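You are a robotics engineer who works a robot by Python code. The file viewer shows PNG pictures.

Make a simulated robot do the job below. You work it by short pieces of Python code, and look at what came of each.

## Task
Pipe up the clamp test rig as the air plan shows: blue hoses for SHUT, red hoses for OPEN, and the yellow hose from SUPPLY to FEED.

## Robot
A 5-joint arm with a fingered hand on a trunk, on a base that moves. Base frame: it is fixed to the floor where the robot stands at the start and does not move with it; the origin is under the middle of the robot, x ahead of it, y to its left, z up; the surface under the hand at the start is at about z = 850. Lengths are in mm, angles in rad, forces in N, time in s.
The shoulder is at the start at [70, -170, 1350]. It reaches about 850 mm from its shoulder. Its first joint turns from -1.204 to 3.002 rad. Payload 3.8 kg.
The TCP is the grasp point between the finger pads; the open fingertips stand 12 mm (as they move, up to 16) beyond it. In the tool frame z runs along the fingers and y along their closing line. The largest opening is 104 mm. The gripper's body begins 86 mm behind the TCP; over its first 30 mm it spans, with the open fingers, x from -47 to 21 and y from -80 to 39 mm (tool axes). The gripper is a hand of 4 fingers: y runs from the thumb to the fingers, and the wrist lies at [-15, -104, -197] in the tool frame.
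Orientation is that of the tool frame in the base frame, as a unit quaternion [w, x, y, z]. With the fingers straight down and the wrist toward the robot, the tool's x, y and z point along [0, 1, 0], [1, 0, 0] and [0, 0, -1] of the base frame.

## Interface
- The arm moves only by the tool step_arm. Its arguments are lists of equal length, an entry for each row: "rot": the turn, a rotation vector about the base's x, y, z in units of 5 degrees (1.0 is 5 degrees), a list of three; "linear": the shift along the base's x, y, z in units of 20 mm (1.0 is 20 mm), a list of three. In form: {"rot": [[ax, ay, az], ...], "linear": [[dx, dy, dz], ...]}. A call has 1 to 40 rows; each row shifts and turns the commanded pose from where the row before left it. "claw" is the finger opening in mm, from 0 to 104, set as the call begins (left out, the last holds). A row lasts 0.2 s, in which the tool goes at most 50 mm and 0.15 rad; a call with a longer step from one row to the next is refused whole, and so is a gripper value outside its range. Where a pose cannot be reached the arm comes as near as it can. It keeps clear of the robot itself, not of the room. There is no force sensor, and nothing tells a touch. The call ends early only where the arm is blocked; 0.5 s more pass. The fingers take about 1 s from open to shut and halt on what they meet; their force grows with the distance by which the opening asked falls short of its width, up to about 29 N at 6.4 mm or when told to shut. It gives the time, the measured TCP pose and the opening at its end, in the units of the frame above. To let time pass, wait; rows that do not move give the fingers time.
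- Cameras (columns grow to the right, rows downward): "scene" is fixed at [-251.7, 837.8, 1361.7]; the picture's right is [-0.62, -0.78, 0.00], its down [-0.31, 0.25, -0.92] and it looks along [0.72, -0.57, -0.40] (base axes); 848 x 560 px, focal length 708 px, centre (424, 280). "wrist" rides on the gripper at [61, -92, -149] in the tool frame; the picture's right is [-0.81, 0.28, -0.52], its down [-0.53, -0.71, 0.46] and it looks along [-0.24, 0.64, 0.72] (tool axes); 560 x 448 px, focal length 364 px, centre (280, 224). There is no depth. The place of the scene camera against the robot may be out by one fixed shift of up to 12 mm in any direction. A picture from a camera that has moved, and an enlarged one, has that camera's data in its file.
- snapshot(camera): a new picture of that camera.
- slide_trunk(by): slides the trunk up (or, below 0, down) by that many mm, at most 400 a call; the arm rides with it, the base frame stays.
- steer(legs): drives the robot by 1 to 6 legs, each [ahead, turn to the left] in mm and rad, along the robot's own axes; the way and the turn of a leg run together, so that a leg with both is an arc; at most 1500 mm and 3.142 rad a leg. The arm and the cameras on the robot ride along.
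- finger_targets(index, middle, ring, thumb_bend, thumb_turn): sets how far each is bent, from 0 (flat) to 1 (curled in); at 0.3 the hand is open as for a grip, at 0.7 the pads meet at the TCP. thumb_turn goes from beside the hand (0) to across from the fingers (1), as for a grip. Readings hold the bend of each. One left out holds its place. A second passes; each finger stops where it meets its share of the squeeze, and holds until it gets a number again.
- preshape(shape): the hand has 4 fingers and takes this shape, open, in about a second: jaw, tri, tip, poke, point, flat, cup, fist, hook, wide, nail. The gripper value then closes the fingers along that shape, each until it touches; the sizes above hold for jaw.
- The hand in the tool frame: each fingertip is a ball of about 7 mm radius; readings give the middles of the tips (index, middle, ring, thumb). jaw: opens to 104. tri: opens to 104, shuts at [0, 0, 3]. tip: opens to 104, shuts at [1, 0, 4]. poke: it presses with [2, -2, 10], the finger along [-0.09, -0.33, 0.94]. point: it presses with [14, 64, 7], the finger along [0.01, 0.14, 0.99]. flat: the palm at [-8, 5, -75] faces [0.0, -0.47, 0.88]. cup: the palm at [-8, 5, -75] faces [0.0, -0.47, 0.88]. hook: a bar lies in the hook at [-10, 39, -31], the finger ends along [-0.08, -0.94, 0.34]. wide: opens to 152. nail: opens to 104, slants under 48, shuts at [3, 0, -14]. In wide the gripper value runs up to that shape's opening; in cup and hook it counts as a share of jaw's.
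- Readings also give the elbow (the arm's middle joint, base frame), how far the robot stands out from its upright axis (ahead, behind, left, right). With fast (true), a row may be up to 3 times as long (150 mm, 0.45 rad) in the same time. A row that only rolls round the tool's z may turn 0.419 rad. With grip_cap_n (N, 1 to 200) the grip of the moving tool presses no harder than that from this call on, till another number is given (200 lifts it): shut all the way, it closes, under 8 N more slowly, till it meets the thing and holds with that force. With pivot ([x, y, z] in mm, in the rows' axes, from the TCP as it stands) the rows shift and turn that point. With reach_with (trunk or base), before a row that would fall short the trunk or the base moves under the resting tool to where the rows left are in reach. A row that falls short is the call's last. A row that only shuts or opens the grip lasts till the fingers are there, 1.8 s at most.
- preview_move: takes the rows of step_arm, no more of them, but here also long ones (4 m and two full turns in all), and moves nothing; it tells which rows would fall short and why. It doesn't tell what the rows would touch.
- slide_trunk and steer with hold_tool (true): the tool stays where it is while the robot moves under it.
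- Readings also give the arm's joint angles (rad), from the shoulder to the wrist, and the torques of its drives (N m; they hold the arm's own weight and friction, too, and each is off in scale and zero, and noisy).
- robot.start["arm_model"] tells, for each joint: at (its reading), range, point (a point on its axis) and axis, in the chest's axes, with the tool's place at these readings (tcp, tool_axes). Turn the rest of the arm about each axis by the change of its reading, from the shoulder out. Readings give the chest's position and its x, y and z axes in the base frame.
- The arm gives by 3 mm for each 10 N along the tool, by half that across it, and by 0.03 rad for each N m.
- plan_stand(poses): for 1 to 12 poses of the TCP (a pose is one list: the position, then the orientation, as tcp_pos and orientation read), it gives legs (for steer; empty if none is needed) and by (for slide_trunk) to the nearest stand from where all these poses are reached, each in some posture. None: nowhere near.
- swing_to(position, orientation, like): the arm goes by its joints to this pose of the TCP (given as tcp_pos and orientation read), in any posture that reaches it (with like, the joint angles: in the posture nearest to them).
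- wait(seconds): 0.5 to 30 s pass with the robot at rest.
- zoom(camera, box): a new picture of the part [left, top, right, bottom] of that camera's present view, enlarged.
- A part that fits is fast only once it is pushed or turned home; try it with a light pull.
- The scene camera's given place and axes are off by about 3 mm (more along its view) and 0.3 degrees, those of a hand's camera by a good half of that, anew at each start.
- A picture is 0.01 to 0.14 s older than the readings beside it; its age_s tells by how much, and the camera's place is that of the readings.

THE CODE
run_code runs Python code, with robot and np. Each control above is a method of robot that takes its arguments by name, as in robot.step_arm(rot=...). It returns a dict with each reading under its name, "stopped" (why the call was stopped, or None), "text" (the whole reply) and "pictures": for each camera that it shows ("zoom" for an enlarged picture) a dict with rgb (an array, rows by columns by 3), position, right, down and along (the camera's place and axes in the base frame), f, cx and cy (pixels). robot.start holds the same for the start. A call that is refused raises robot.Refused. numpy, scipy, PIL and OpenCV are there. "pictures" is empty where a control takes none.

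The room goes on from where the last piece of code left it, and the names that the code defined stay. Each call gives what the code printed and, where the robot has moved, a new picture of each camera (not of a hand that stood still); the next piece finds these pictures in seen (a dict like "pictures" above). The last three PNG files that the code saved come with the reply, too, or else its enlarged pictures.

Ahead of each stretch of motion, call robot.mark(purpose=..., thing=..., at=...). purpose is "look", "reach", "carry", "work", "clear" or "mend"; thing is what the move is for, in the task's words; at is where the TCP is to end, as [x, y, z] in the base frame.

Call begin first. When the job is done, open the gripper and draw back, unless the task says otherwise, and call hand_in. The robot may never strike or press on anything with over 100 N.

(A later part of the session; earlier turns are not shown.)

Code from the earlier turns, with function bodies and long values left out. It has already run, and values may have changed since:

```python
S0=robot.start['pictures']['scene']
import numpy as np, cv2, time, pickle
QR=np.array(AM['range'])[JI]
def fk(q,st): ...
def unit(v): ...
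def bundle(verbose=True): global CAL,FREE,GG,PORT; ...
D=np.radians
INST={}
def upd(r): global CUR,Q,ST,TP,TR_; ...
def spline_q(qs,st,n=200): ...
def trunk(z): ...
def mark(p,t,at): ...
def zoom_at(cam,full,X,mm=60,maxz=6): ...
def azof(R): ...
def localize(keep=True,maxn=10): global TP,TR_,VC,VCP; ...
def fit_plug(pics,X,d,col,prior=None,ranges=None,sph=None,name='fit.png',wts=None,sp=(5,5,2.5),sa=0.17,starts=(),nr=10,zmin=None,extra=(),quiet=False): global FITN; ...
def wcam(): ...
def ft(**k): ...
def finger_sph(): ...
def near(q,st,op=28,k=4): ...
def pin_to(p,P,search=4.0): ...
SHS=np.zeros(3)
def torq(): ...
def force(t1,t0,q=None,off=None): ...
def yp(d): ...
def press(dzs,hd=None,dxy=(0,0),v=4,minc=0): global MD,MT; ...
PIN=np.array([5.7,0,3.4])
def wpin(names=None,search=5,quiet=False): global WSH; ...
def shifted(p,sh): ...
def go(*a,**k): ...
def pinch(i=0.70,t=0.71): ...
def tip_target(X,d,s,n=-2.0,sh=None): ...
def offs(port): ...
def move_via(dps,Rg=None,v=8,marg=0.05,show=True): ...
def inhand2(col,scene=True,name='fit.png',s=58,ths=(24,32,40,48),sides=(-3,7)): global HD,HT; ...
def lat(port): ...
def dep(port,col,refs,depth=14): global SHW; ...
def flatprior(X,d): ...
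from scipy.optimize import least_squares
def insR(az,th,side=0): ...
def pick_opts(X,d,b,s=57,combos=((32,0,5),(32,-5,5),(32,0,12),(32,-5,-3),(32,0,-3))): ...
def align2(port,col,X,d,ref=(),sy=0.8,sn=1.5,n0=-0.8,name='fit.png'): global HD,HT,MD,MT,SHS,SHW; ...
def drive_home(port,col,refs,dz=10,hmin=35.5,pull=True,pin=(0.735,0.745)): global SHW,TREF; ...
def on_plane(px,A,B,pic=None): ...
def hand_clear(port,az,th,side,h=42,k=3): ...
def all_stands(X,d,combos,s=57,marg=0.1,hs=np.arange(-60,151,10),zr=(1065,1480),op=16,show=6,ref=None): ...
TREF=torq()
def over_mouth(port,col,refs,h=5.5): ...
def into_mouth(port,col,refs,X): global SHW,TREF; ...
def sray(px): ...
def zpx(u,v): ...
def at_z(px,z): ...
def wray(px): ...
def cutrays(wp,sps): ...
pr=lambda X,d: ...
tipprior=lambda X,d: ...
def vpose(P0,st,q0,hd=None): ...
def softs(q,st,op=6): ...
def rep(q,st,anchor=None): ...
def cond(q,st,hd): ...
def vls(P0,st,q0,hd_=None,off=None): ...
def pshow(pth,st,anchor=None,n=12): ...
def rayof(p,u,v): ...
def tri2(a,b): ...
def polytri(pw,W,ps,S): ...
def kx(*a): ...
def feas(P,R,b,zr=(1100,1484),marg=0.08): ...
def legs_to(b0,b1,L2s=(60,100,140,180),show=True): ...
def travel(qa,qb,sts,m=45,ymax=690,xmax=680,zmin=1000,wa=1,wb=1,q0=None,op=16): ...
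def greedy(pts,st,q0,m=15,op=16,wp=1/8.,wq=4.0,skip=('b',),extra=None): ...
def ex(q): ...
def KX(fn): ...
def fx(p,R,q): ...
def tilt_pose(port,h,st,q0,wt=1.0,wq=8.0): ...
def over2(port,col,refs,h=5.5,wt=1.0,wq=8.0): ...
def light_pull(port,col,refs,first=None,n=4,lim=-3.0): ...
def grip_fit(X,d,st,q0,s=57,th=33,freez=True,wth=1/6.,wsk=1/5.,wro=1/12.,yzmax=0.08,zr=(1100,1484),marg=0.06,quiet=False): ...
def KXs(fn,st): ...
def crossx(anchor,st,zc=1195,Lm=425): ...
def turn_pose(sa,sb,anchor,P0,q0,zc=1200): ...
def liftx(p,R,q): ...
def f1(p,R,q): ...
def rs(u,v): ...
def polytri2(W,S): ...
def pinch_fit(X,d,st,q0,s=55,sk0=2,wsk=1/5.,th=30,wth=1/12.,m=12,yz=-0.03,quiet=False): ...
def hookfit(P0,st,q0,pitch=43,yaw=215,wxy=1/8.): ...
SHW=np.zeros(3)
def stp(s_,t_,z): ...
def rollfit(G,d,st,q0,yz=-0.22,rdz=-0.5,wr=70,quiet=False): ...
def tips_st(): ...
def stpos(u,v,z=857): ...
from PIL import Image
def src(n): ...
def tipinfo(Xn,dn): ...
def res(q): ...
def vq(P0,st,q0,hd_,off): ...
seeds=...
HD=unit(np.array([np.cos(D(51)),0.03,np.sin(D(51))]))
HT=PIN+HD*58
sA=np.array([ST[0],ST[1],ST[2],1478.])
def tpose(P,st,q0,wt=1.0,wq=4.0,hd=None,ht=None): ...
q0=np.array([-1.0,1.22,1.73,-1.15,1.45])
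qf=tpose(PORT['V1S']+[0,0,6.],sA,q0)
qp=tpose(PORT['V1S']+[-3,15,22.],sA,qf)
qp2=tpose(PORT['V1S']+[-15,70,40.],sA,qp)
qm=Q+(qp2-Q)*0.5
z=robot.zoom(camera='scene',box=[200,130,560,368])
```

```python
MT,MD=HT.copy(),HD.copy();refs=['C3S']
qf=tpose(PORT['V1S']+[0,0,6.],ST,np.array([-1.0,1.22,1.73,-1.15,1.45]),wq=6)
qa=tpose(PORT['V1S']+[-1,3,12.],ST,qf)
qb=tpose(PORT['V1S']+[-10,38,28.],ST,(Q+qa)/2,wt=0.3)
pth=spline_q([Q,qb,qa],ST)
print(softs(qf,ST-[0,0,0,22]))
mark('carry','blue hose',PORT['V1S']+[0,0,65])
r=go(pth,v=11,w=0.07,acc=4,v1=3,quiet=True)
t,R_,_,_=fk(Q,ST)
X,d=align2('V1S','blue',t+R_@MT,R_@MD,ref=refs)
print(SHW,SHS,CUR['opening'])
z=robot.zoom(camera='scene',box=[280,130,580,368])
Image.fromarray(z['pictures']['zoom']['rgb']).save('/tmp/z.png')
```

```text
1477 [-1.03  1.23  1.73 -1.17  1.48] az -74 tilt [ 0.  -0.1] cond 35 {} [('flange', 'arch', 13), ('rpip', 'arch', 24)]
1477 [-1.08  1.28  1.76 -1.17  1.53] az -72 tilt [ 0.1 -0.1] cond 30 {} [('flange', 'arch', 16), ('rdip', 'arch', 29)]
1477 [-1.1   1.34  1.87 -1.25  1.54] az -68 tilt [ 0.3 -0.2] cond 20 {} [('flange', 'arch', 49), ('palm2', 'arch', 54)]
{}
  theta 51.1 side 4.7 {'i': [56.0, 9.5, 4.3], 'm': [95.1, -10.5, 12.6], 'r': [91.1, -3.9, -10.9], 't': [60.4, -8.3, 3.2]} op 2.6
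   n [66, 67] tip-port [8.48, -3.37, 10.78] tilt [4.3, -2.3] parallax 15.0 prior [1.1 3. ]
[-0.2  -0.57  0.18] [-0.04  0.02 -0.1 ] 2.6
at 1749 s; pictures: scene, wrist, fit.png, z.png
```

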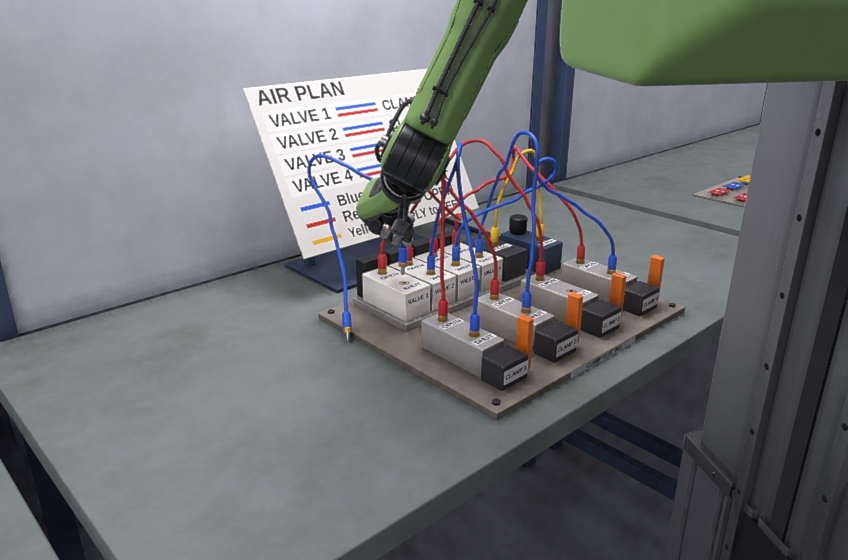

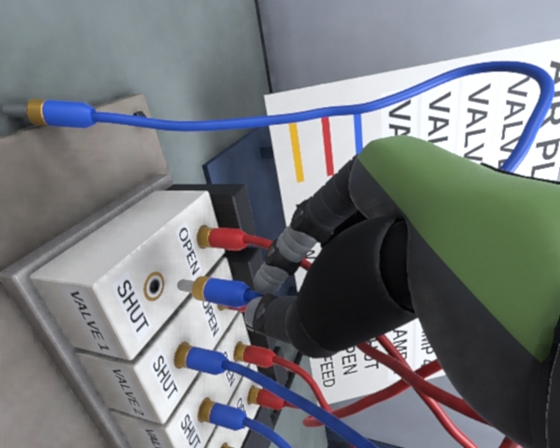

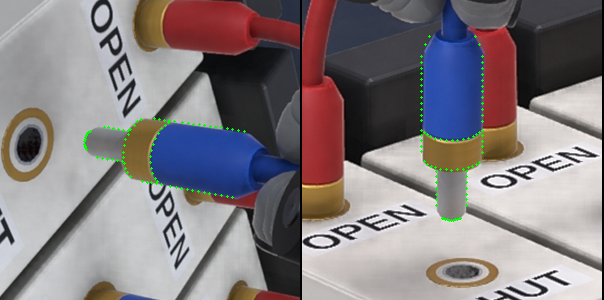

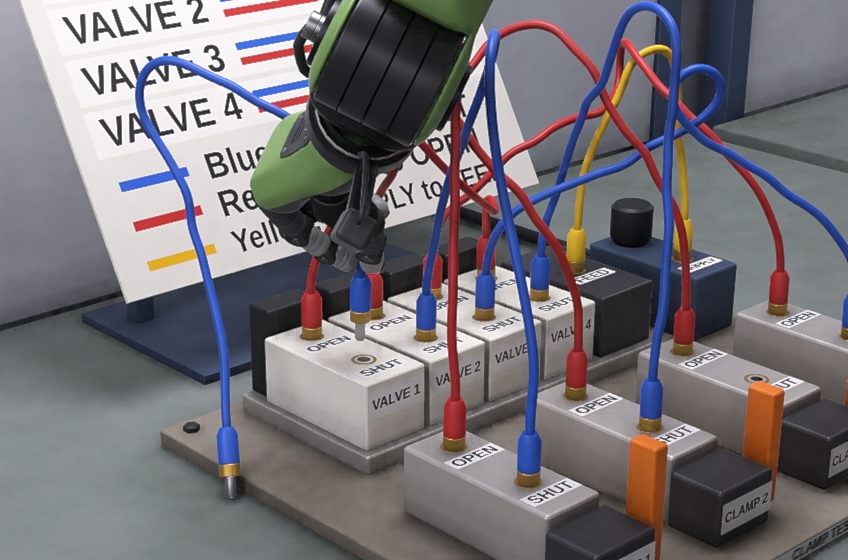

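```python
X,d=over2('V1S','blue',refs,h=5.5,wt=0.8)
print(SHW,SHS,CUR['opening'],Q.round(2))
```

```text
1477 [-1.11  1.29  1.77 -1.13  1.54] az -73 tilt [ 2.4 -1.7] cond 31 {}
  theta 50.7 side 5.1 {'i': [56.1, 7.1, 2.5], 'm': [95.4, -12.7, 11.1], 'r': [91.5, -6.1, -12.4], 't': [60.7, -10.7, 1.4]} op 2.6
   n [61, 69] tip-port [-0.28, 0.11, 5.54] tilt [2.4, -1.1] parallax 16.0 prior [-2.1  1.9]
[-0.73 -2.09  0.54] [-0.05  0.01 -0.1 ] 2.6 [-1.12  1.3   1.78 -1.13  1.55]
at 1750 s; pictures: scene, wrist, fit.png
```

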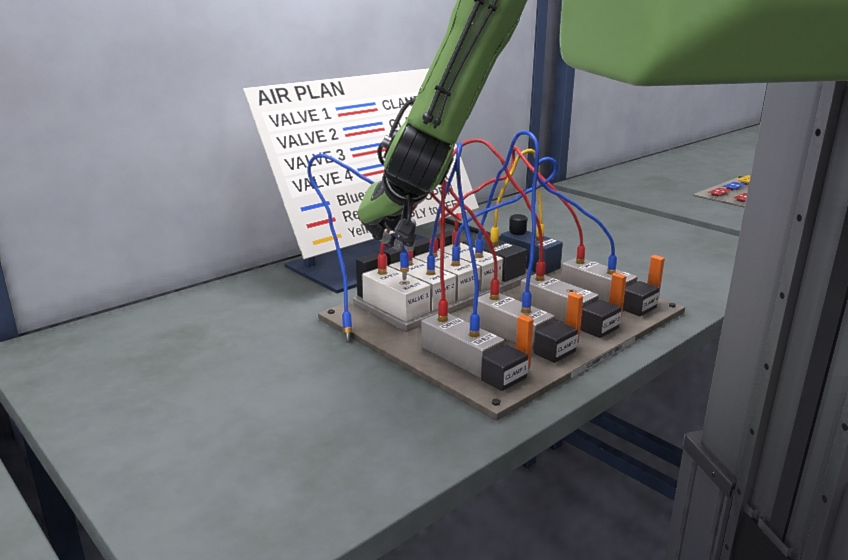

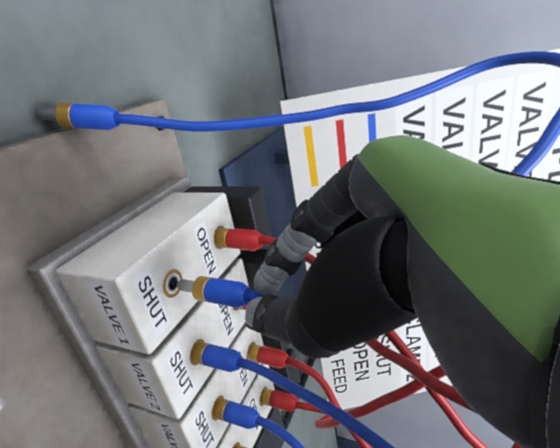

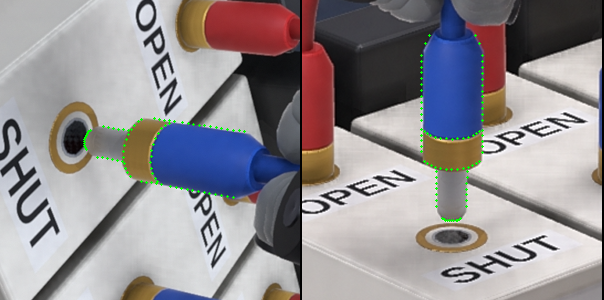

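```python
ok=into_mouth('V1S','blue',refs,X)
print(ok,Q.round(2),CUR['opening'],offs('V1S').round(1),SHW)
z=robot.zoom(camera='scene',box=[360,225,450,305])
Image.fromarray(z['pictures']['zoom']['rgb']).save('/tmp/z.png')
z=robot.zoom(camera='wrist',box=[150,235,300,355])
Image.fromarray(z['pictures']['zoom']['rgb']).save('/tmp/z2.png')
```

```text
t 1750.6 az -75 op 2.6 clear 14
wpin [] [0. 0. 0.] res None
seat n [3, 47] tip-port [0.0, -0.1, -4.2] top leans [-0.6, -0.2]
  theta 48.7 side 3.8 {'i': [54.2, 7.5, 7.0], 'm': [92.7, -13.2, 16.9], 'r': [89.8, -6.5, -6.6], 't': [58.4, -10.4, 6.1]} op 2.6
  out/left/up  mid [-6.3, -2.5, 52.1] index [-7.3, 6.4, 50.1] thumb [-5.2, -11.4, 54.1] az -75 op 2.6 [('flange', 'arch', 15.8), ('rpip', 'arch', 29.0)]
True [-1.01  1.2   1.74 -1.14  1.43] 2.6 [-6.3 -2.5 52.1] [0. 0. 0.]
at 1751 s; pictures: scene, wrist, z.png, z2.png
```

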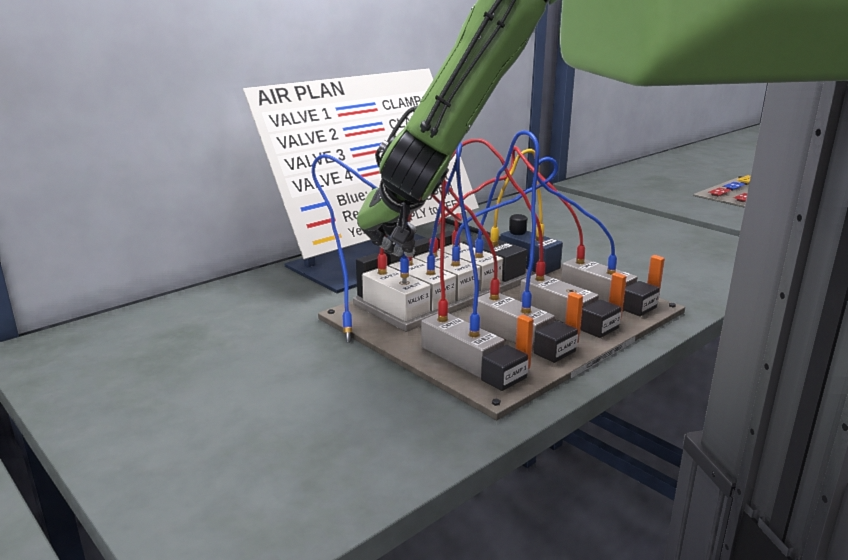

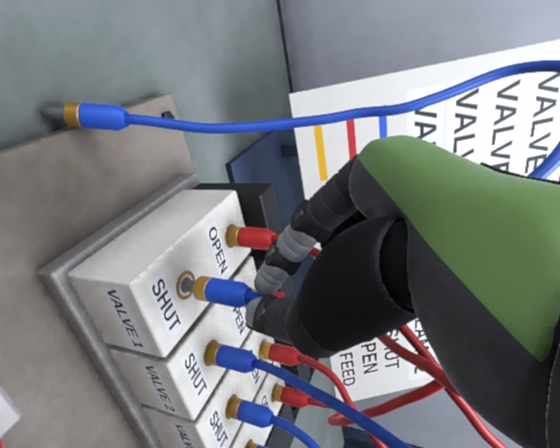

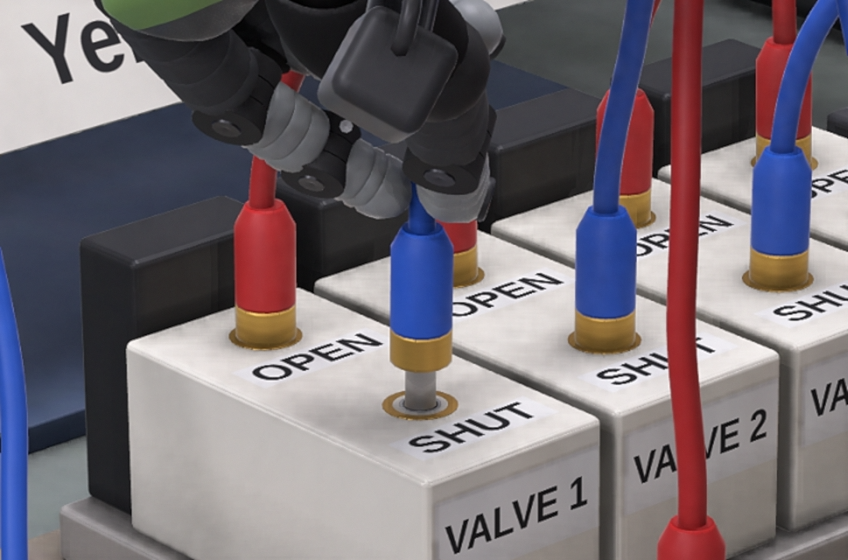

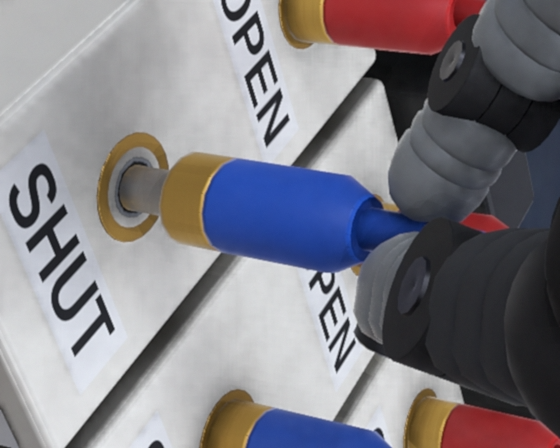

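```python
_wpin0=wpin if '_wpin0' not in globals() else _wpin0
SHD=np.array([-0.5,-1.3,0.4])
def wpin(refs):
    import io,contextlib
    with contextlib.redirect_stdout(io.StringIO()): s=_wpin0(refs)
    return SHD.copy() if np.linalg.norm(s)<1e-9 else s
SHW=wpin(refs);print(SHW,offs('V1S').round(1))
a=D(azof(TR_));o_=np.array([np.cos(a),np.sin(a),0]);l_=np.array([-o_[1],o_[0],0])
press([-1.5,-3],dxy=(o_*3.0+l_*2.6)[:2],minc=-40)
print(force(torq(),TREF),offs('V1S').round(1),CUR['opening'],Q.round(2))
print(dep('V1S','blue',refs,6))
z=robot.zoom(camera='scene',box=[360,225,450,305])
Image.fromarray(z['pictures']['zoom']['rgb']).save('/tmp/z.png')
z=robot.zoom(camera='wrist',box=[150,235,300,355])
Image.fromarray(z['pictures']['zoom']['rgb']).save('/tmp/z2.png')
```

```text
[-0.5 -1.3  0.4] [-5.2 -3.3 52.5]
t 1752.1 tcp [546.4, 226.3, 982.0] op 2.5 torq [-2.46  8.85  1.49  0.16  0.19] F [ 1.9 -1.1  0.2]
(array([ 1.9, -1.1,  0.2]), array([-0.37,  0.27,  0.02,  0.01,  0.02])) [-2.8 -2.3 51.4] 2.5 [-0.99  1.18  1.71 -1.14  1.41]
seat n [38, 32] tip-port [-0.7, 0.2, -5.0] top leans [0.1, -0.4]
  theta 48.1 side 3.2 {'i': [54.0, 7.6, 3.8], 'm': [92.1, -13.5, 14.0], 'r': [89.5, -6.7, -9.6], 't': [58.6, -10.7, 2.2]} op 2.5
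4.964325123754861
at 1753 s; pictures: scene, wrist, z.png, z2.png
```

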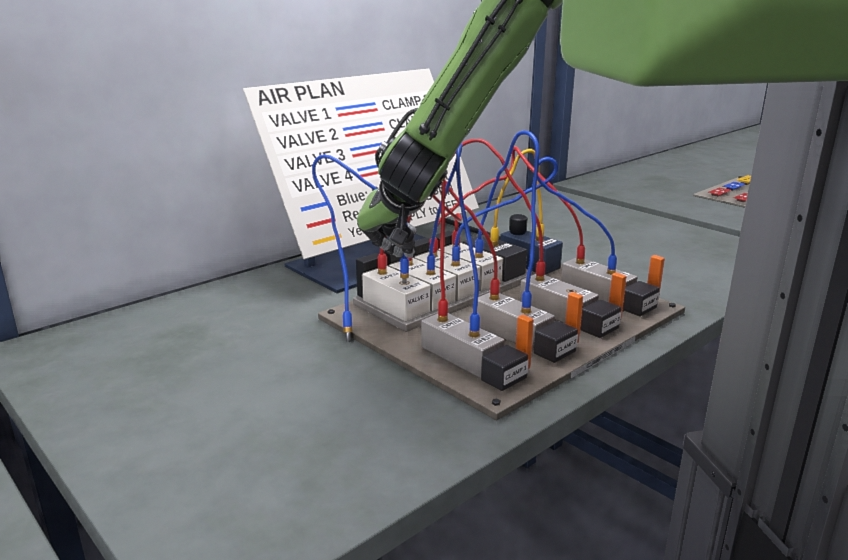

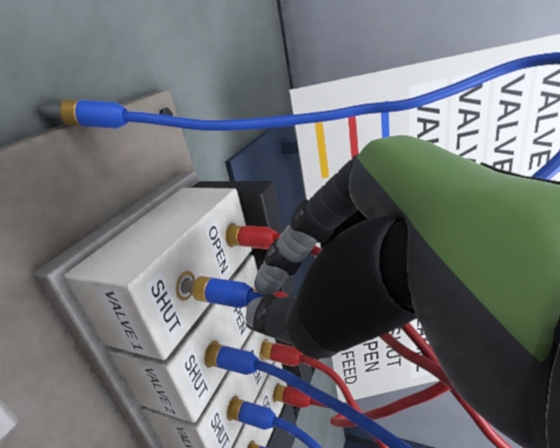

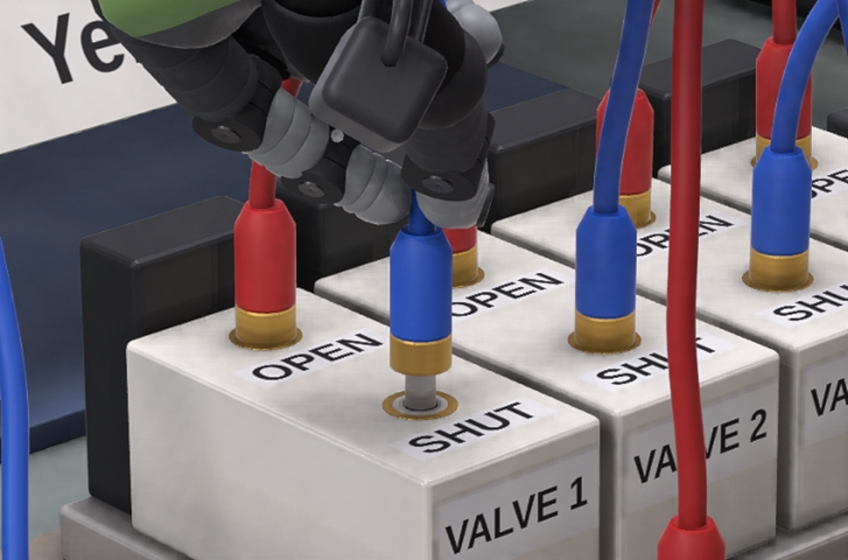

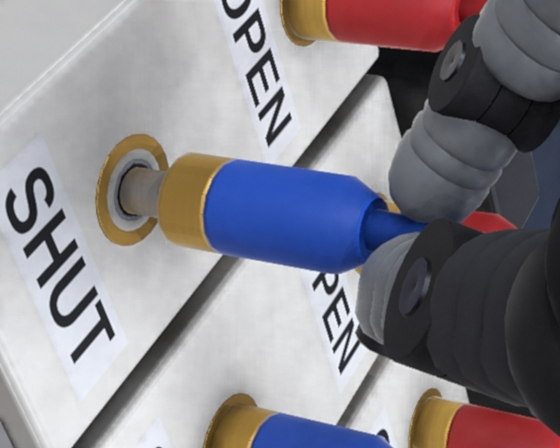

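```python
ok=drive_home('V1S','blue',refs,dz=9,hmin=35.5,pull=False,pin=(0.73,0.74))
print(ok,force(torq(),TREF),offs('V1S').round(1),CUR['opening'],Q.round(2),ST)
z=robot.zoom(camera='scene',box=[360,225,450,305])
Image.fromarray(z['pictures']['zoom']['rgb']).save('/tmp/z.png')
z=robot.zoom(camera='wrist',box=[150,235,300,355])
Image.fromarray(z['pictures']['zoom']['rgb']).save('/tmp/z2.png')
```

```text
{'index': 0.73, 'thumb_bend': 0.74, 'thumb_turn': 0.965} t 1753.4 fingers op 1.5 bend [0.7, 0.86, 0.77, 0.7, 1.0] [[6.4, 8.0, 2.7], [-9.6, -14.1, -29.5], [-25.7, -7.2, -12.1], [3.8, -9.4, 3.1]] 
   pinch op 1.5 apart 17.6
PINCH WEAK
False (array([ 1.5, -0.7, -0.4]), array([ 0.15, -0.14, -0.  , -0.01,  0.01])) [-2.7 -2.5 52.5] 1.5 [-0.99  1.18  1.71 -1.13  1.41] [ -66.1  398.9    1.1 1476.2]
at 1754 s; pictures: scene, wrist, z.png, z2.png
```

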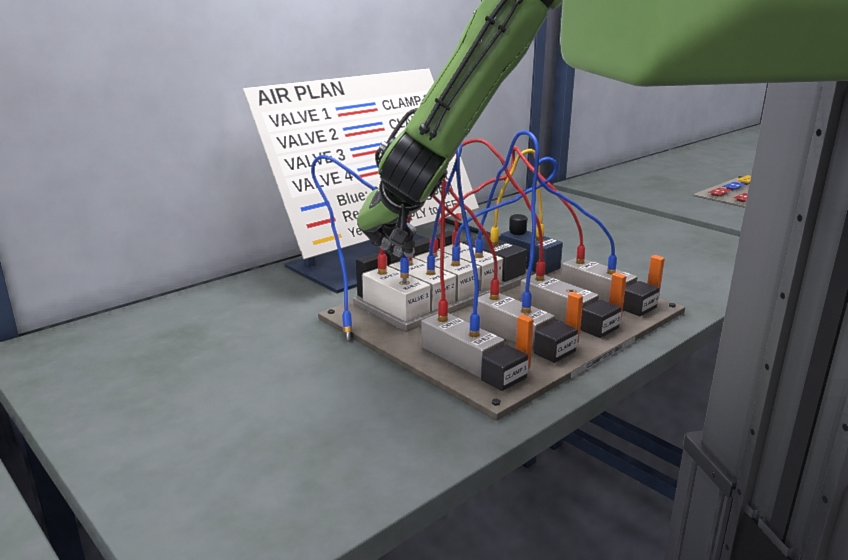

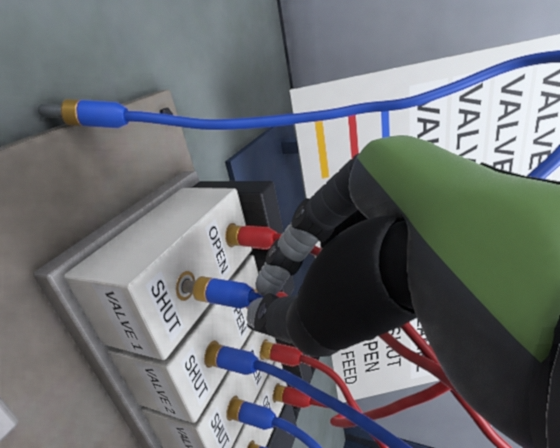

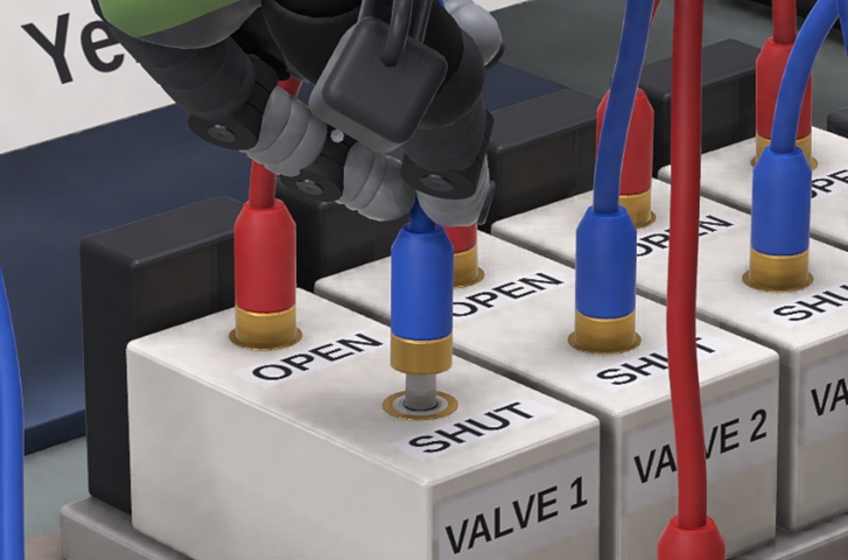

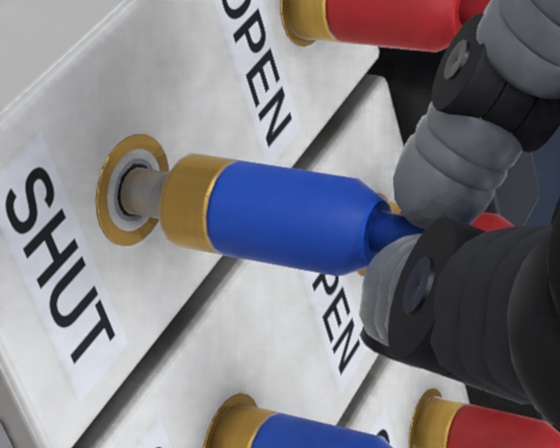

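```python
ft(index=.715,thumb_bend=.725)
TREF=torq()
press([-1.5,-3],dxy=(o_*1.2+l_*1.0)[:2],minc=-40)
F=force(torq(),TREF)[0];print(F,offs('V1S').round(1),CUR['opening'])
if F[2]<3 and CUR['opening']>1.0:
    trunk(ST[3]-3)
    F=force(torq(),TREF)[0];print(F,offs('V1S').round(1),CUR['opening'])
print(dep('V1S','blue',refs,8))
z=robot.zoom(camera='scene',box=[360,225,450,305])
Image.fromarray(z['pictures']['zoom']['rgb']).save('/tmp/z.png')
z=robot.zoom(camera='wrist',box=[150,235,300,355])
Image.fromarray(z['pictures']['zoom']['rgb']).save('/tmp/z2.png')
```

```text
{'index': 0.715, 'thumb_bend': 0.725} t 1754.9 fingers op 1.6 bend [0.7, 0.86, 0.77, 0.7, 1.0] [[5.2, 7.4, 3.2], [-9.6, -14.1, -29.5], [-25.7, -7.2, -12.1], [2.8, -9.4, 3.8]] 
t 1755.6 tcp [548.6, 225.3, 978.8] op 1.6 torq [-2.26  8.78  0.9   0.05  0.15] F [-0.8 -0.3  0.6]
[-0.8 -0.3  0.6] [-0.4 -1.1 49.6] 1.6
t 1756.3 stopped None tcp [548.0, 225.2, 976.7] op 1.6 st [-66.8, 399.2, 1.103, 1476.8] q [-0.95, 1.14, 1.69, -1.13, 1.36] model-meas [-0.3, 1.1, -0.2] 0.03
[-0.2 -0.5  3.5] [-0.4 -1.7 47.5] 1.6
seat n [36, 28] tip-port [-1.6, 2.2, -10.0] top leans [12.9, -13.1]
  theta 31.9 side -5.1 {'i': [54.8, -0.7, 15.5], 'm': [82.6, -24.7, 35.4], 'r': [89.2, -18.3, 13.2], 't': [55.0, -17.6, 13.7]} op 1.6
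9.97834362544188
at 1756 s; pictures: scene, wrist, z.png, z2.png
```

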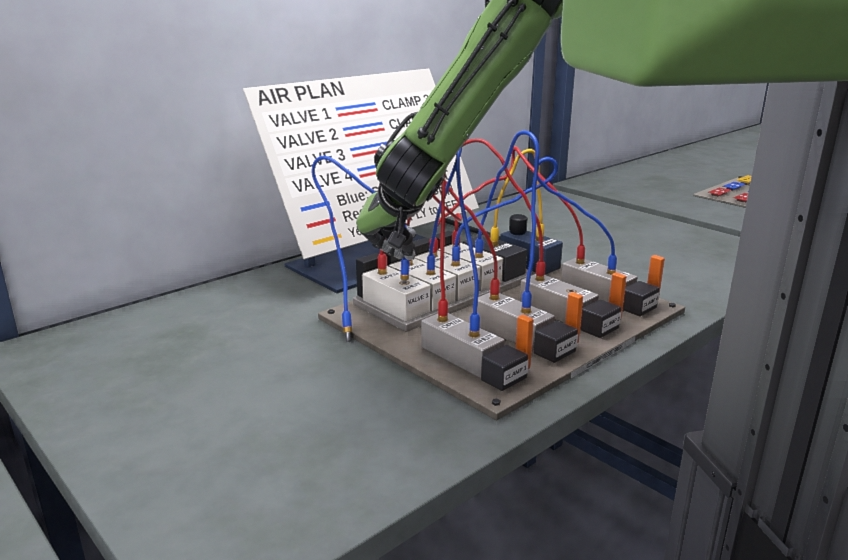

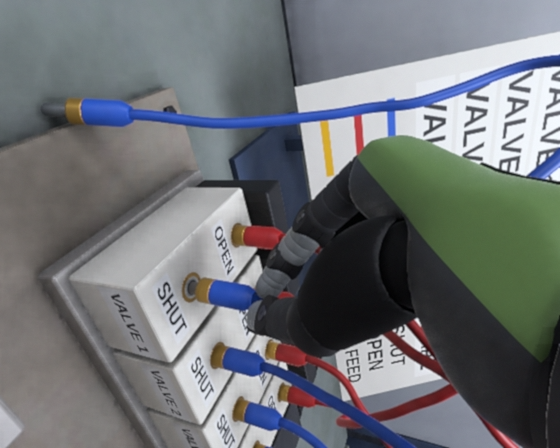

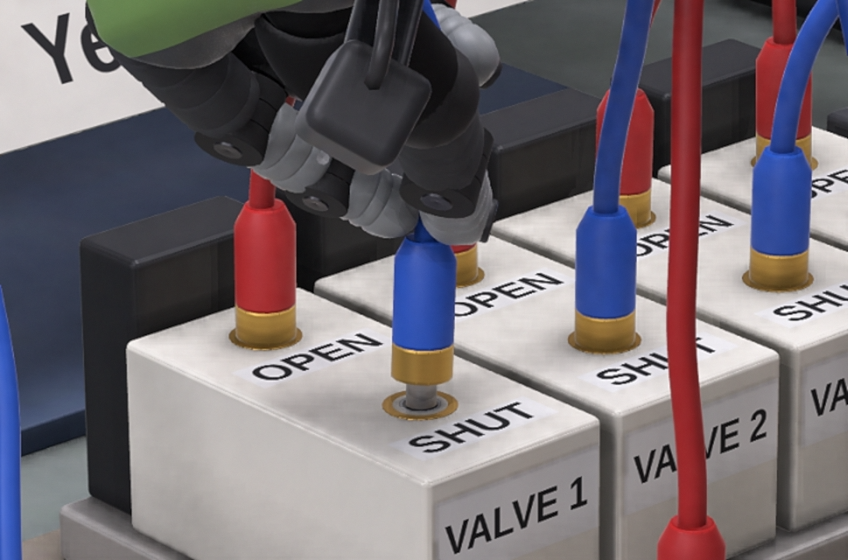

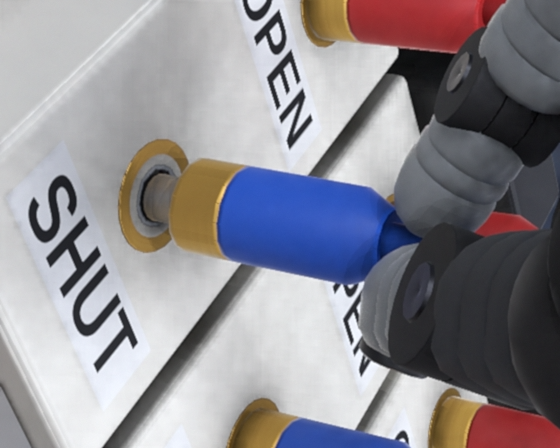

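```python
mark('mend','blue hose plug in V1S',PORT['V1S']+[0,0,50])
ft(index=.672,thumb_bend=.68)
F=force(torq(),TREF)[0];print(F,offs('V1S').round(1),CUR['opening'])
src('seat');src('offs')
print(dep('V1S','blue',refs,7))
z=robot.zoom(camera='scene',box=[360,225,450,305])
Image.fromarray(z['pictures']['zoom']['rgb']).save('/tmp/z.png')
z=robot.zoom(camera='wrist',box=[150,235,300,355])
Image.fromarray(z['pictures']['zoom']['rgb']).save('/tmp/z2.png')
```

```text
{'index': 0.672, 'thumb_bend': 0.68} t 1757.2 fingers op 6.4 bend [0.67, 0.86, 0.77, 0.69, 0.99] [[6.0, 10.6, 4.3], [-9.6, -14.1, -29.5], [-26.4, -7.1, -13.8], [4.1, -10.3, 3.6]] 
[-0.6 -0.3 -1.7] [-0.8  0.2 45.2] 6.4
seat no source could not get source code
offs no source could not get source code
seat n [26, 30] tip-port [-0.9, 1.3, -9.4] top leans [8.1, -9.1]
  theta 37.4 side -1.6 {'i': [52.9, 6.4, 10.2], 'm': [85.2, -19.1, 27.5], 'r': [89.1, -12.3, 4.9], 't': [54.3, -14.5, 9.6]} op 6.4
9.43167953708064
at 1758 s; pictures: scene, wrist, z.png, z2.png
```

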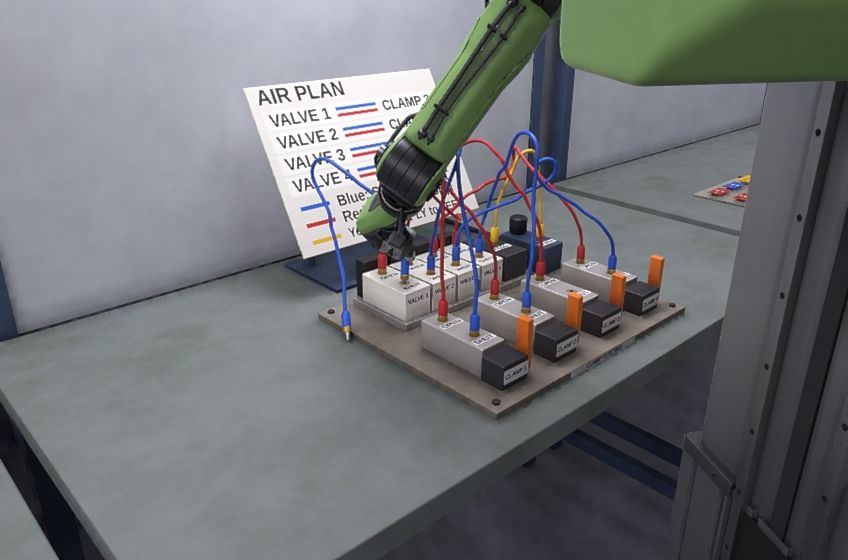

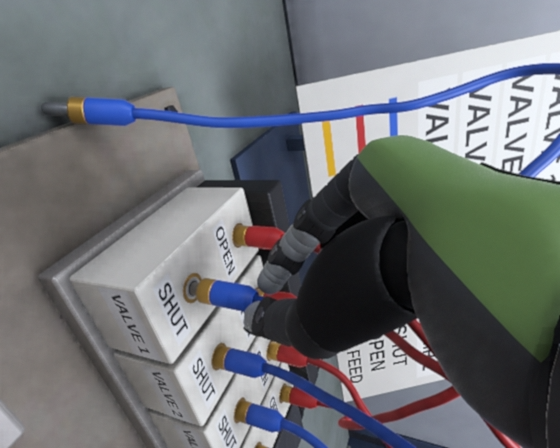

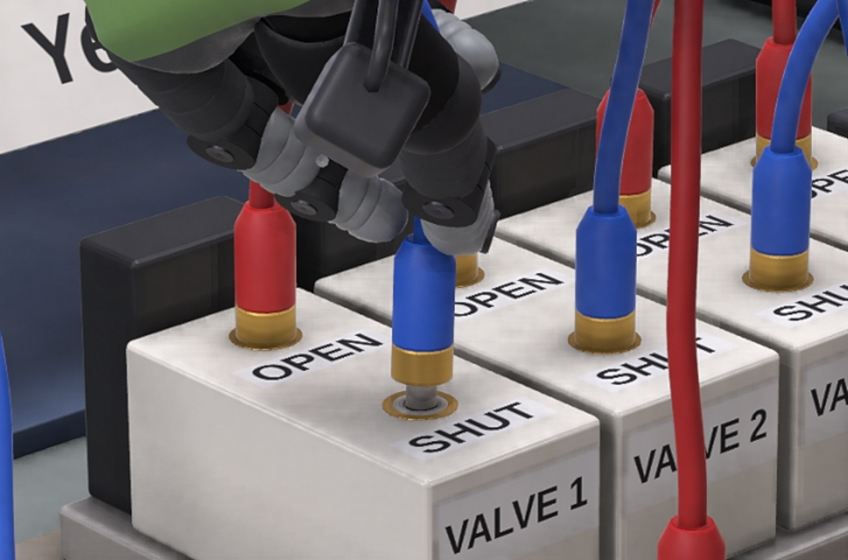

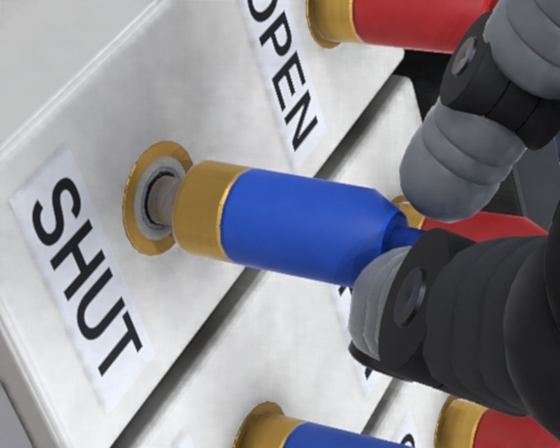

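```python
def wshift(names=('V2S','V1O','V3S')):
    """shift of the wrist camera from seated plugs (wrist pictures only)"""
    A=[];b=[]
    for n in names:
        P=PORT[n];p=zoom_at('wrist',wcam(),P+[0,0,12],70)
        if p is None: continue
        X0=P-[0,0,15.]-SHD
        X_,d_=fit_plug([p],X0,np.array([0,0,-1.]),INST[n],lambda X,d:[d[0]/0.004,d[1]/0.004],None,finger_sph(),'f_%s.png'%n,sp=(3,3,3),sa=0.02,zmin=P[2]+0.5,quiet=True)
        c=X_+[0,0,25.];r_=unit(c-p['position']);M=np.eye(3)-np.outer(r_,r_)*0.9
        print(n,FITN,(P-[0,0,15.]-X_).round(1))
        if FITN[0]>15: A.append(M);b.append(M@(P-[0,0,15.]-X_))
    return np.linalg.lstsq(np.vstack(A),np.concatenate(b),rcond=None)[0]
sh=wshift();print(sh.round(2))
pw=zoom_at('wrist',wcam(),PORT['V1S']+[0,0,15],80);print(pin_to(pw,PORT['V1S'])[1])
ims=[Image.open('f_%s.png'%n) for n in ('V2S','V1O','V3S')]
im=Image.new('RGB',(sum(i.width for i in ims),ims[0].height))
x=0
for i in ims: im.paste(i,(x,0));x+=i.width
im.save('/tmp/f3.png')
```

```text
V2S [40] [-4.7  4.1  5.9]
V1O [35] [-5.8  1.2  4.9]
V3S [41] [-4.6  5.5  5.1]
[-0.92 -1.06  1.97]
[-0.32 -2.13  1.59]
at 1758 s; pictures: f_V1O.png, f_V3S.png, f3.png
```

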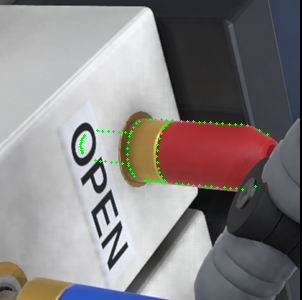

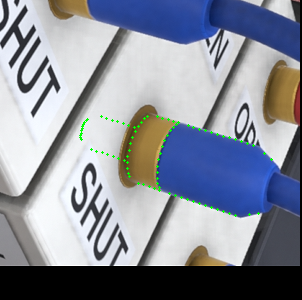

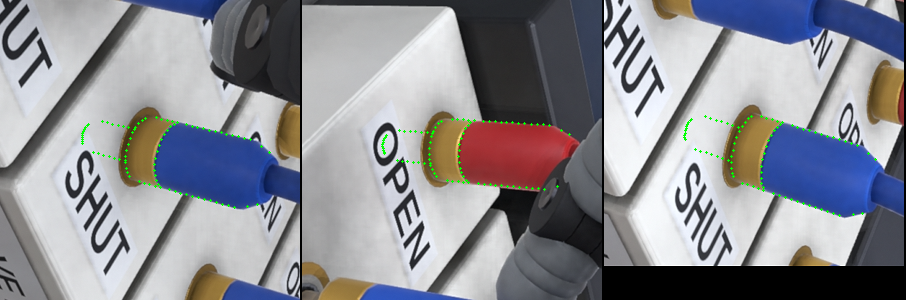

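```python
SHD=np.array([-0.5,-1.8,1.5])
def leanfit(port,col,depth=7,name='lean.png',starts=((0,0),(4,-4),(8,-8))):
    P=PORT[port];pics=[]
    for p,kd in ((zoom_at('wrist',wcam(),P+[0,0,20],80),'w'),(zoom_at('scene',S0,P+[0,0,20],80),'s')):
        f,sh=pin_to(p,P)
        pics.append(f if sh is not None else shifted(p,SHD if kd=='w' else SHS));print(kd,None if sh is None else sh.round(1))
    def prior(X,d):
        c=X+d*((P[2]-2-X[2])/d[2]);return list((c-P)[:2]/0.35)
    res=[]
    for a,b in starts:
        d=unit(np.array([-D(a),-D(b),-1.]));X=P+d*depth
        for k in range(2): X,d=fit_plug(pics,X,d,col,prior,None,finger_sph(),None,sp=(1,1,2),sa=0.08,zmin=P[2]+0.5,quiet=True)
        print(FITN,(X-P).round(1),'top leans',np.degrees(-d[:2]).round(1));res.append((sum(FITN),X,d))
    _,X,d=max(res,key=lambda r:r[0]);X,d=fit_plug(pics,X,d,col,prior,None,finger_sph(),name,sp=(1,1,2),sa=0.08,zmin=P[2]+0.5,quiet=True)
    tipinfo(X-SHD,d);return X,d
X,d=leanfit('V1S','blue')
im=Image.open('lean.png');im.resize((im.width*2,im.height*2),Image.LANCZOS).save('/tmp/lean2.png')
```

```text
w [-0.3 -2.1  1.6]
s [-0.  -0.  -0.1]
[41, 29] [-0.5  0.5 -8.6] top leans [ 3.6 -5.2]
[41, 28] [-0.5  0.5 -8.6] top leans [ 3.6 -5.2]
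[41, 29] [-0.5  0.5 -8.5] top leans [ 3.6 -5.2]
theta 42.6 side 1.6 {'i': [np.float64(53.4), np.float64(9.0), np.float64(-5.8)], 'm': [np.float64(88.4), np.float64(-14.7), np.float64(-20.2)], 'r': [np.float64(89.9), np.float64(-7.7), np.float64(2.8)], 't': [np.float64(55.8), np.float64(-11.8), np.float64(-5.1)]}
at 1758 s; pictures: lean.png, lean2.png
```

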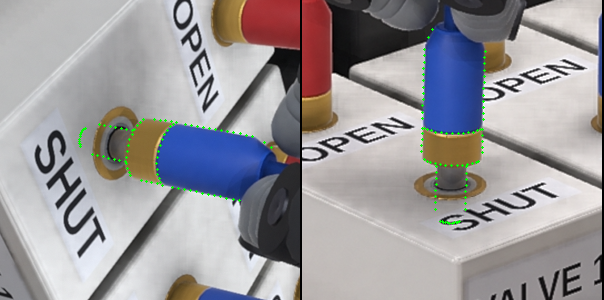

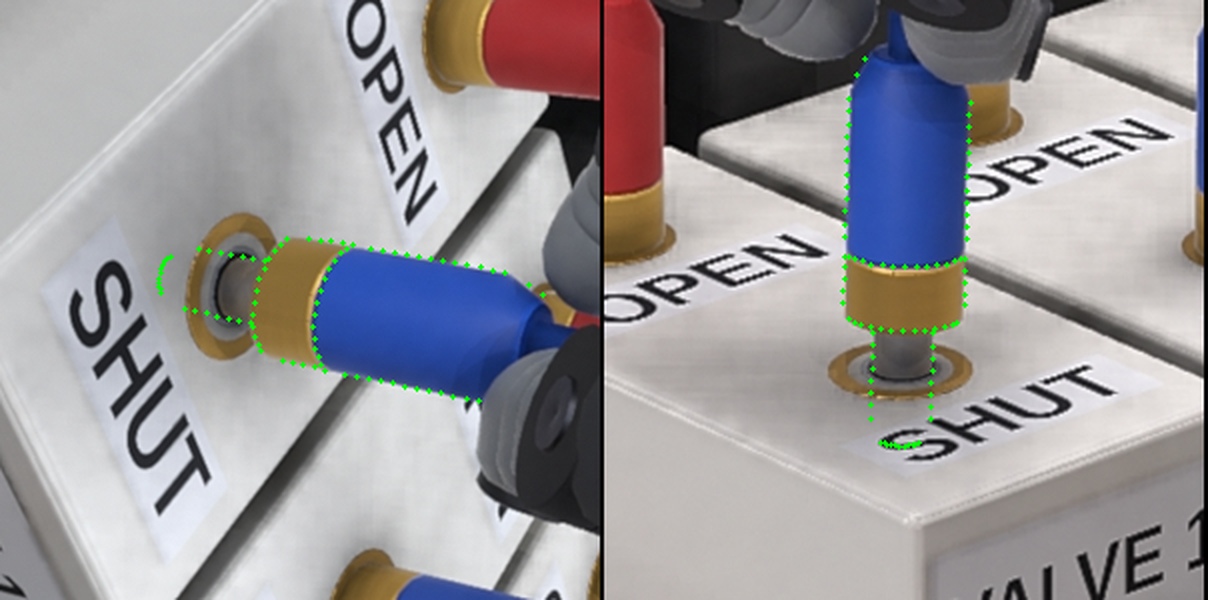

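```python
SHW=SHD.copy()
ft(index=.664,thumb_bend=.672)
dp=tip_target(X,d,56.5,n=0.0,sh=SHW);print('dp',dp.round(1))
assert np.linalg.norm(dp)<9
r=move_via([dp*0.5,dp],v=5,marg=0.035)
X,d=leanfit('V1S','blue',depth=8.5,starts=((3.6,-5),))
print(force(torq(),TREF)[0],offs('V1S').round(1))
```

```text
{'index': 0.664, 'thumb_bend': 0.672} t 1758.4 fingers op 10.0 bend [0.65, 0.86, 0.77, 0.68, 0.99] [[6.1, 11.8, 3.7], [-9.6, -14.1, -29.5], [-26.4, -7.1, -13.8], [3.8, -13.3, 4.7]] 
dp [ 3.5 -4.1  1.5]
err [ 0.   0.2 -0.1] [-0.97  1.16  1.68 -1.11  1.39] [('flange', 'arch', 10.8), ('rpip', 'arch', 16.2)]
w [-0.7 -1.3 -0. ]
s [-0.  -0.  -0.1]
[47, 30] [-0.4  0.4 -8.5] top leans [ 2.4 -4.9]
theta 43.3 side 2.7 {'i': [np.float64(55.2), np.float64(13.5), np.float64(-1.1)], 'm': [np.float64(90.5), np.float64(-10.8), np.float64(-14.5)], 'r': [np.float64(90.1), np.float64(-3.4), np.float64(9.8)], 't': [np.float64(57.9), np.float64(-11.7), np.float64(-0.8)]}
[-1.6  0.7 -2.5] [ 3.8  1.7 47.8]
at 1760 s; pictures: scene, wrist, lean.png
```

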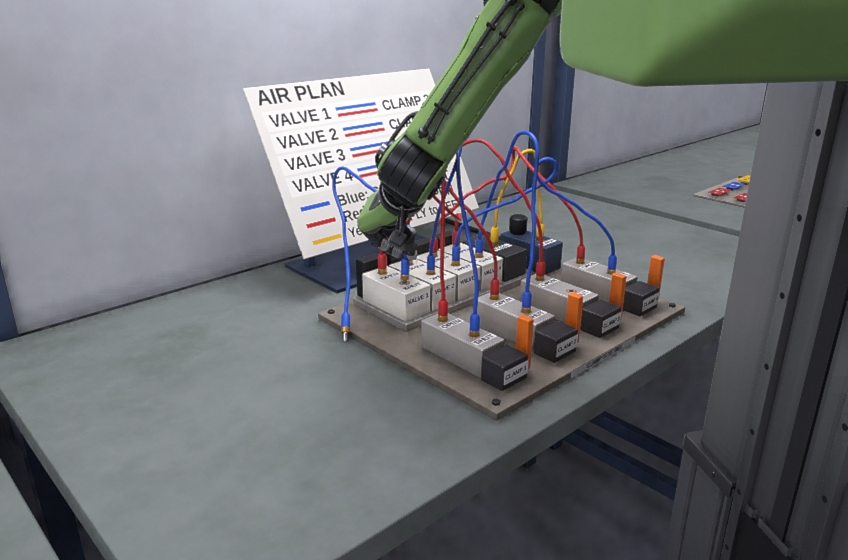

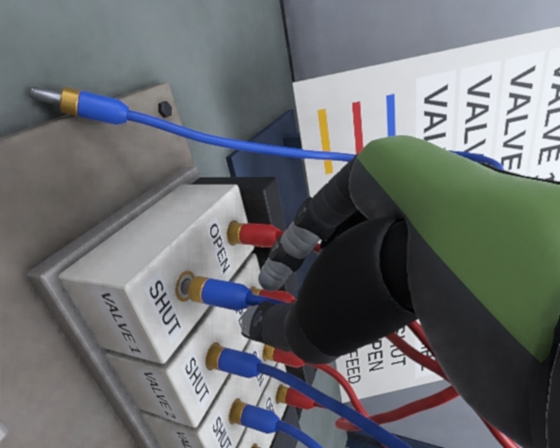

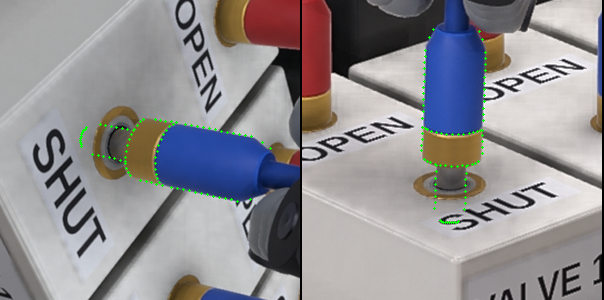

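```python
ok=pinch(.71,.72);print(ok,CUR['opening'])
if CUR['opening']>=3.0:
    mark('work','blue hose plug into V1S',PORT['V1S']+[0,0,42])
    TREF=torq()
    press([-0.5,-1],dxy=lat('V1S')*0.9,minc=-40)
    print(force(torq(),TREF)[0],offs('V1S').round(1),CUR['opening'])
X,d=leanfit('V1S','blue',depth=8.5,starts=((1,-2),))
```

```text
{'index': 0.71, 'thumb_bend': 0.72, 'thumb_turn': 0.965} t 1760.8 fingers op 3.2 bend [0.7, 0.86, 0.77, 0.69, 0.99] [[5.7, 9.0, 3.2], [-9.6, -14.1, -29.5], [-26.2, -6.7, -11.7], [4.7, -9.8, 2.8]] 
   pinch op 3.2 apart 18.8
True 3.2
t 1762.4 tcp [550.7, 223.4, 976.5] op 3.2 torq [-2.32 10.19  1.01 -0.25  0.19] F [ 0.4 -0.7  1.6]
[ 0.4 -0.7  1.6] [ 1.2  0.9 48. ] 3.2
w [-0.3 -1.5  1. ]
s [-0.  -0.  -0.1]
[40, 32] [-0.4 -0.  -8.8] top leans [ 2.7 -0.6]
theta 47.3 side 0.8 {'i': [np.float64(56.1), np.float64(8.2), np.float64(-0.3)], 'm': [np.float64(90.8), np.float64(-14.4), np.float64(-11.2)], 'r': [np.float64(88.9), np.float64(-7.0), np.float64(13.0)], 't': [np.float64(57.3), np.float64(-10.6), np.float64(0.2)]}
at 1762 s; pictures: scene, wrist, lean.png
```

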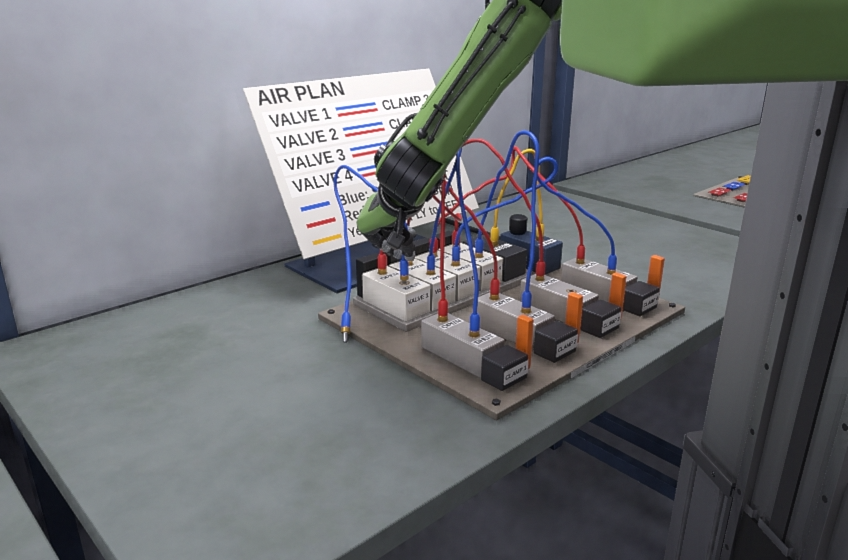

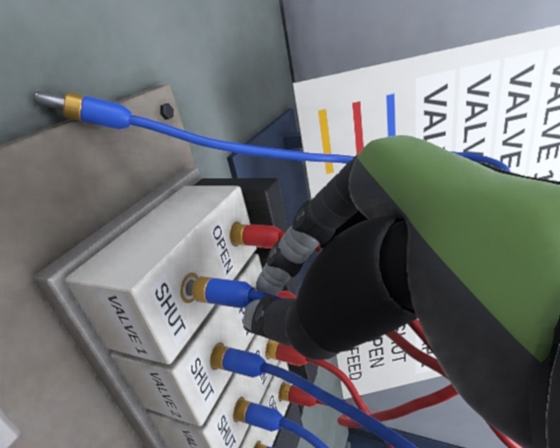

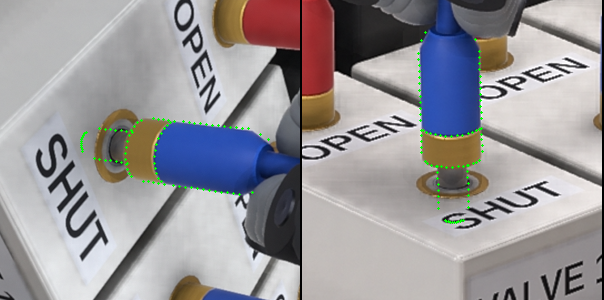

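```python
ok=drive_home('V1S','blue',refs,dz=5,hmin=35.5,pull=False,pin=(0.73,0.74))
print(ok,force(torq(),TREF),offs('V1S').round(1),CUR['opening'],Q.round(2),ST)
z=robot.zoom(camera='scene',box=[360,225,450,305])
Image.fromarray(z['pictures']['zoom']['rgb']).save('/tmp/z.png')
z=robot.zoom(camera='wrist',box=[150,235,300,355])
Image.fromarray(z['pictures']['zoom']['rgb']).save('/tmp/z2.png')
```

```text
{'index': 0.73, 'thumb_bend': 0.74, 'thumb_turn': 0.965} t 1763.2 fingers op 2.7 bend [0.7, 0.86, 0.77, 0.69, 0.99] [[6.8, 8.2, 2.9], [-9.6, -14.1, -29.5], [-26.2, -6.7, -11.7], [6.0, -8.4, 3.6]] 
   pinch op 2.7 apart 16.6
t 1764.6 stopped None tcp [549.7, 224.0, 971.3] op 2.1 st [-67.2, 398.6, 1.103, 1469.9] q [-0.96, 1.16, 1.69, -1.13, 1.39] model-meas [-0.8, 0.1, 1.0] 0.07
>>> F [-0.1  0.5  7.8] offs [ 1.5 -0.1 43.5]
t 1766.0 tcp [548.4, 223.6, 971.7] op 1.5 torq [-1.39  5.54  2.87  1.81  0.47] F [ 1.4 -2.4 14. ]
>>> F [ 1.4 -2.4 14. ] offs [-1.1 -0.4 41.5] op 1.5
t 1766.9 stopped None tcp [549.9, 225.0, 968.1] op 1.7 st [-66.6, 397.9, 1.103, 1466.1] q [-0.95, 1.15, 1.69, -1.15, 1.37] model-meas [-1.1, -0.9, 0.1] 0.18
>>> F [ 2.  -1.8 11.4] offs [-1.3  1.  38.8] op 1.7
t 1768.0 stopped None tcp [549.0, 226.2, 966.4] op 1.7 st [-67.0, 398.2, 1.103, 1464.7] q [-0.93, 1.13, 1.68, -1.15, 1.35] model-meas [-0.2, -1.4, -1.6] 0.08
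>>> F [ 2.5 -2.4 14.9] offs [-1.9  0.  38.2] op 1.7
t 1769.2 stopped None tcp [549.4, 224.5, 966.3] op 1.6 st [-70.0, 398.9, 1.103, 1462.0] q [-0.94, 1.14, 1.68, -1.16, 1.36] model-meas [-2.2, 0.3, -2.0] 0.19
>>> F [ 9.3 -5.4 28.7] offs [-1.9 -0.7 37.2] op 1.6
seat n [20, 18] tip-port [0.7, -0.9, -14.1] top leans [-2.8, 3.0]
  theta 51.4 side 4.4 {'i': [50.4, 8.5, 1.1], 'm': [87.1, -9.8, 7.5], 'r': [83.3, -2.5, -17.2], 't': [52.3, -7.3, -1.5]} op 1.6
>>> DEPTH 14.1
  out/left/up  mid [-1.9, -0.7, 37.2] index [-3.6, 7.1, 36.4] thumb [-0.3, -8.6, 38.0] az -76 op 1.6 [('flange', 'arch', 15.4), ('rpip', 'arch', 21.1)]
False (array([ 9.3, -5.4, 28.7]), array([-0.12,  0.12,  0.01,  0.01, -0.02])) [-1.9 -0.7 37.2] 1.6 [-0.94  1.14  1.68 -1.16  1.36] [ -70.   398.9    1.1 1462. ]
at 1769 s; pictures: scene, wrist, z.png, z2.png
```

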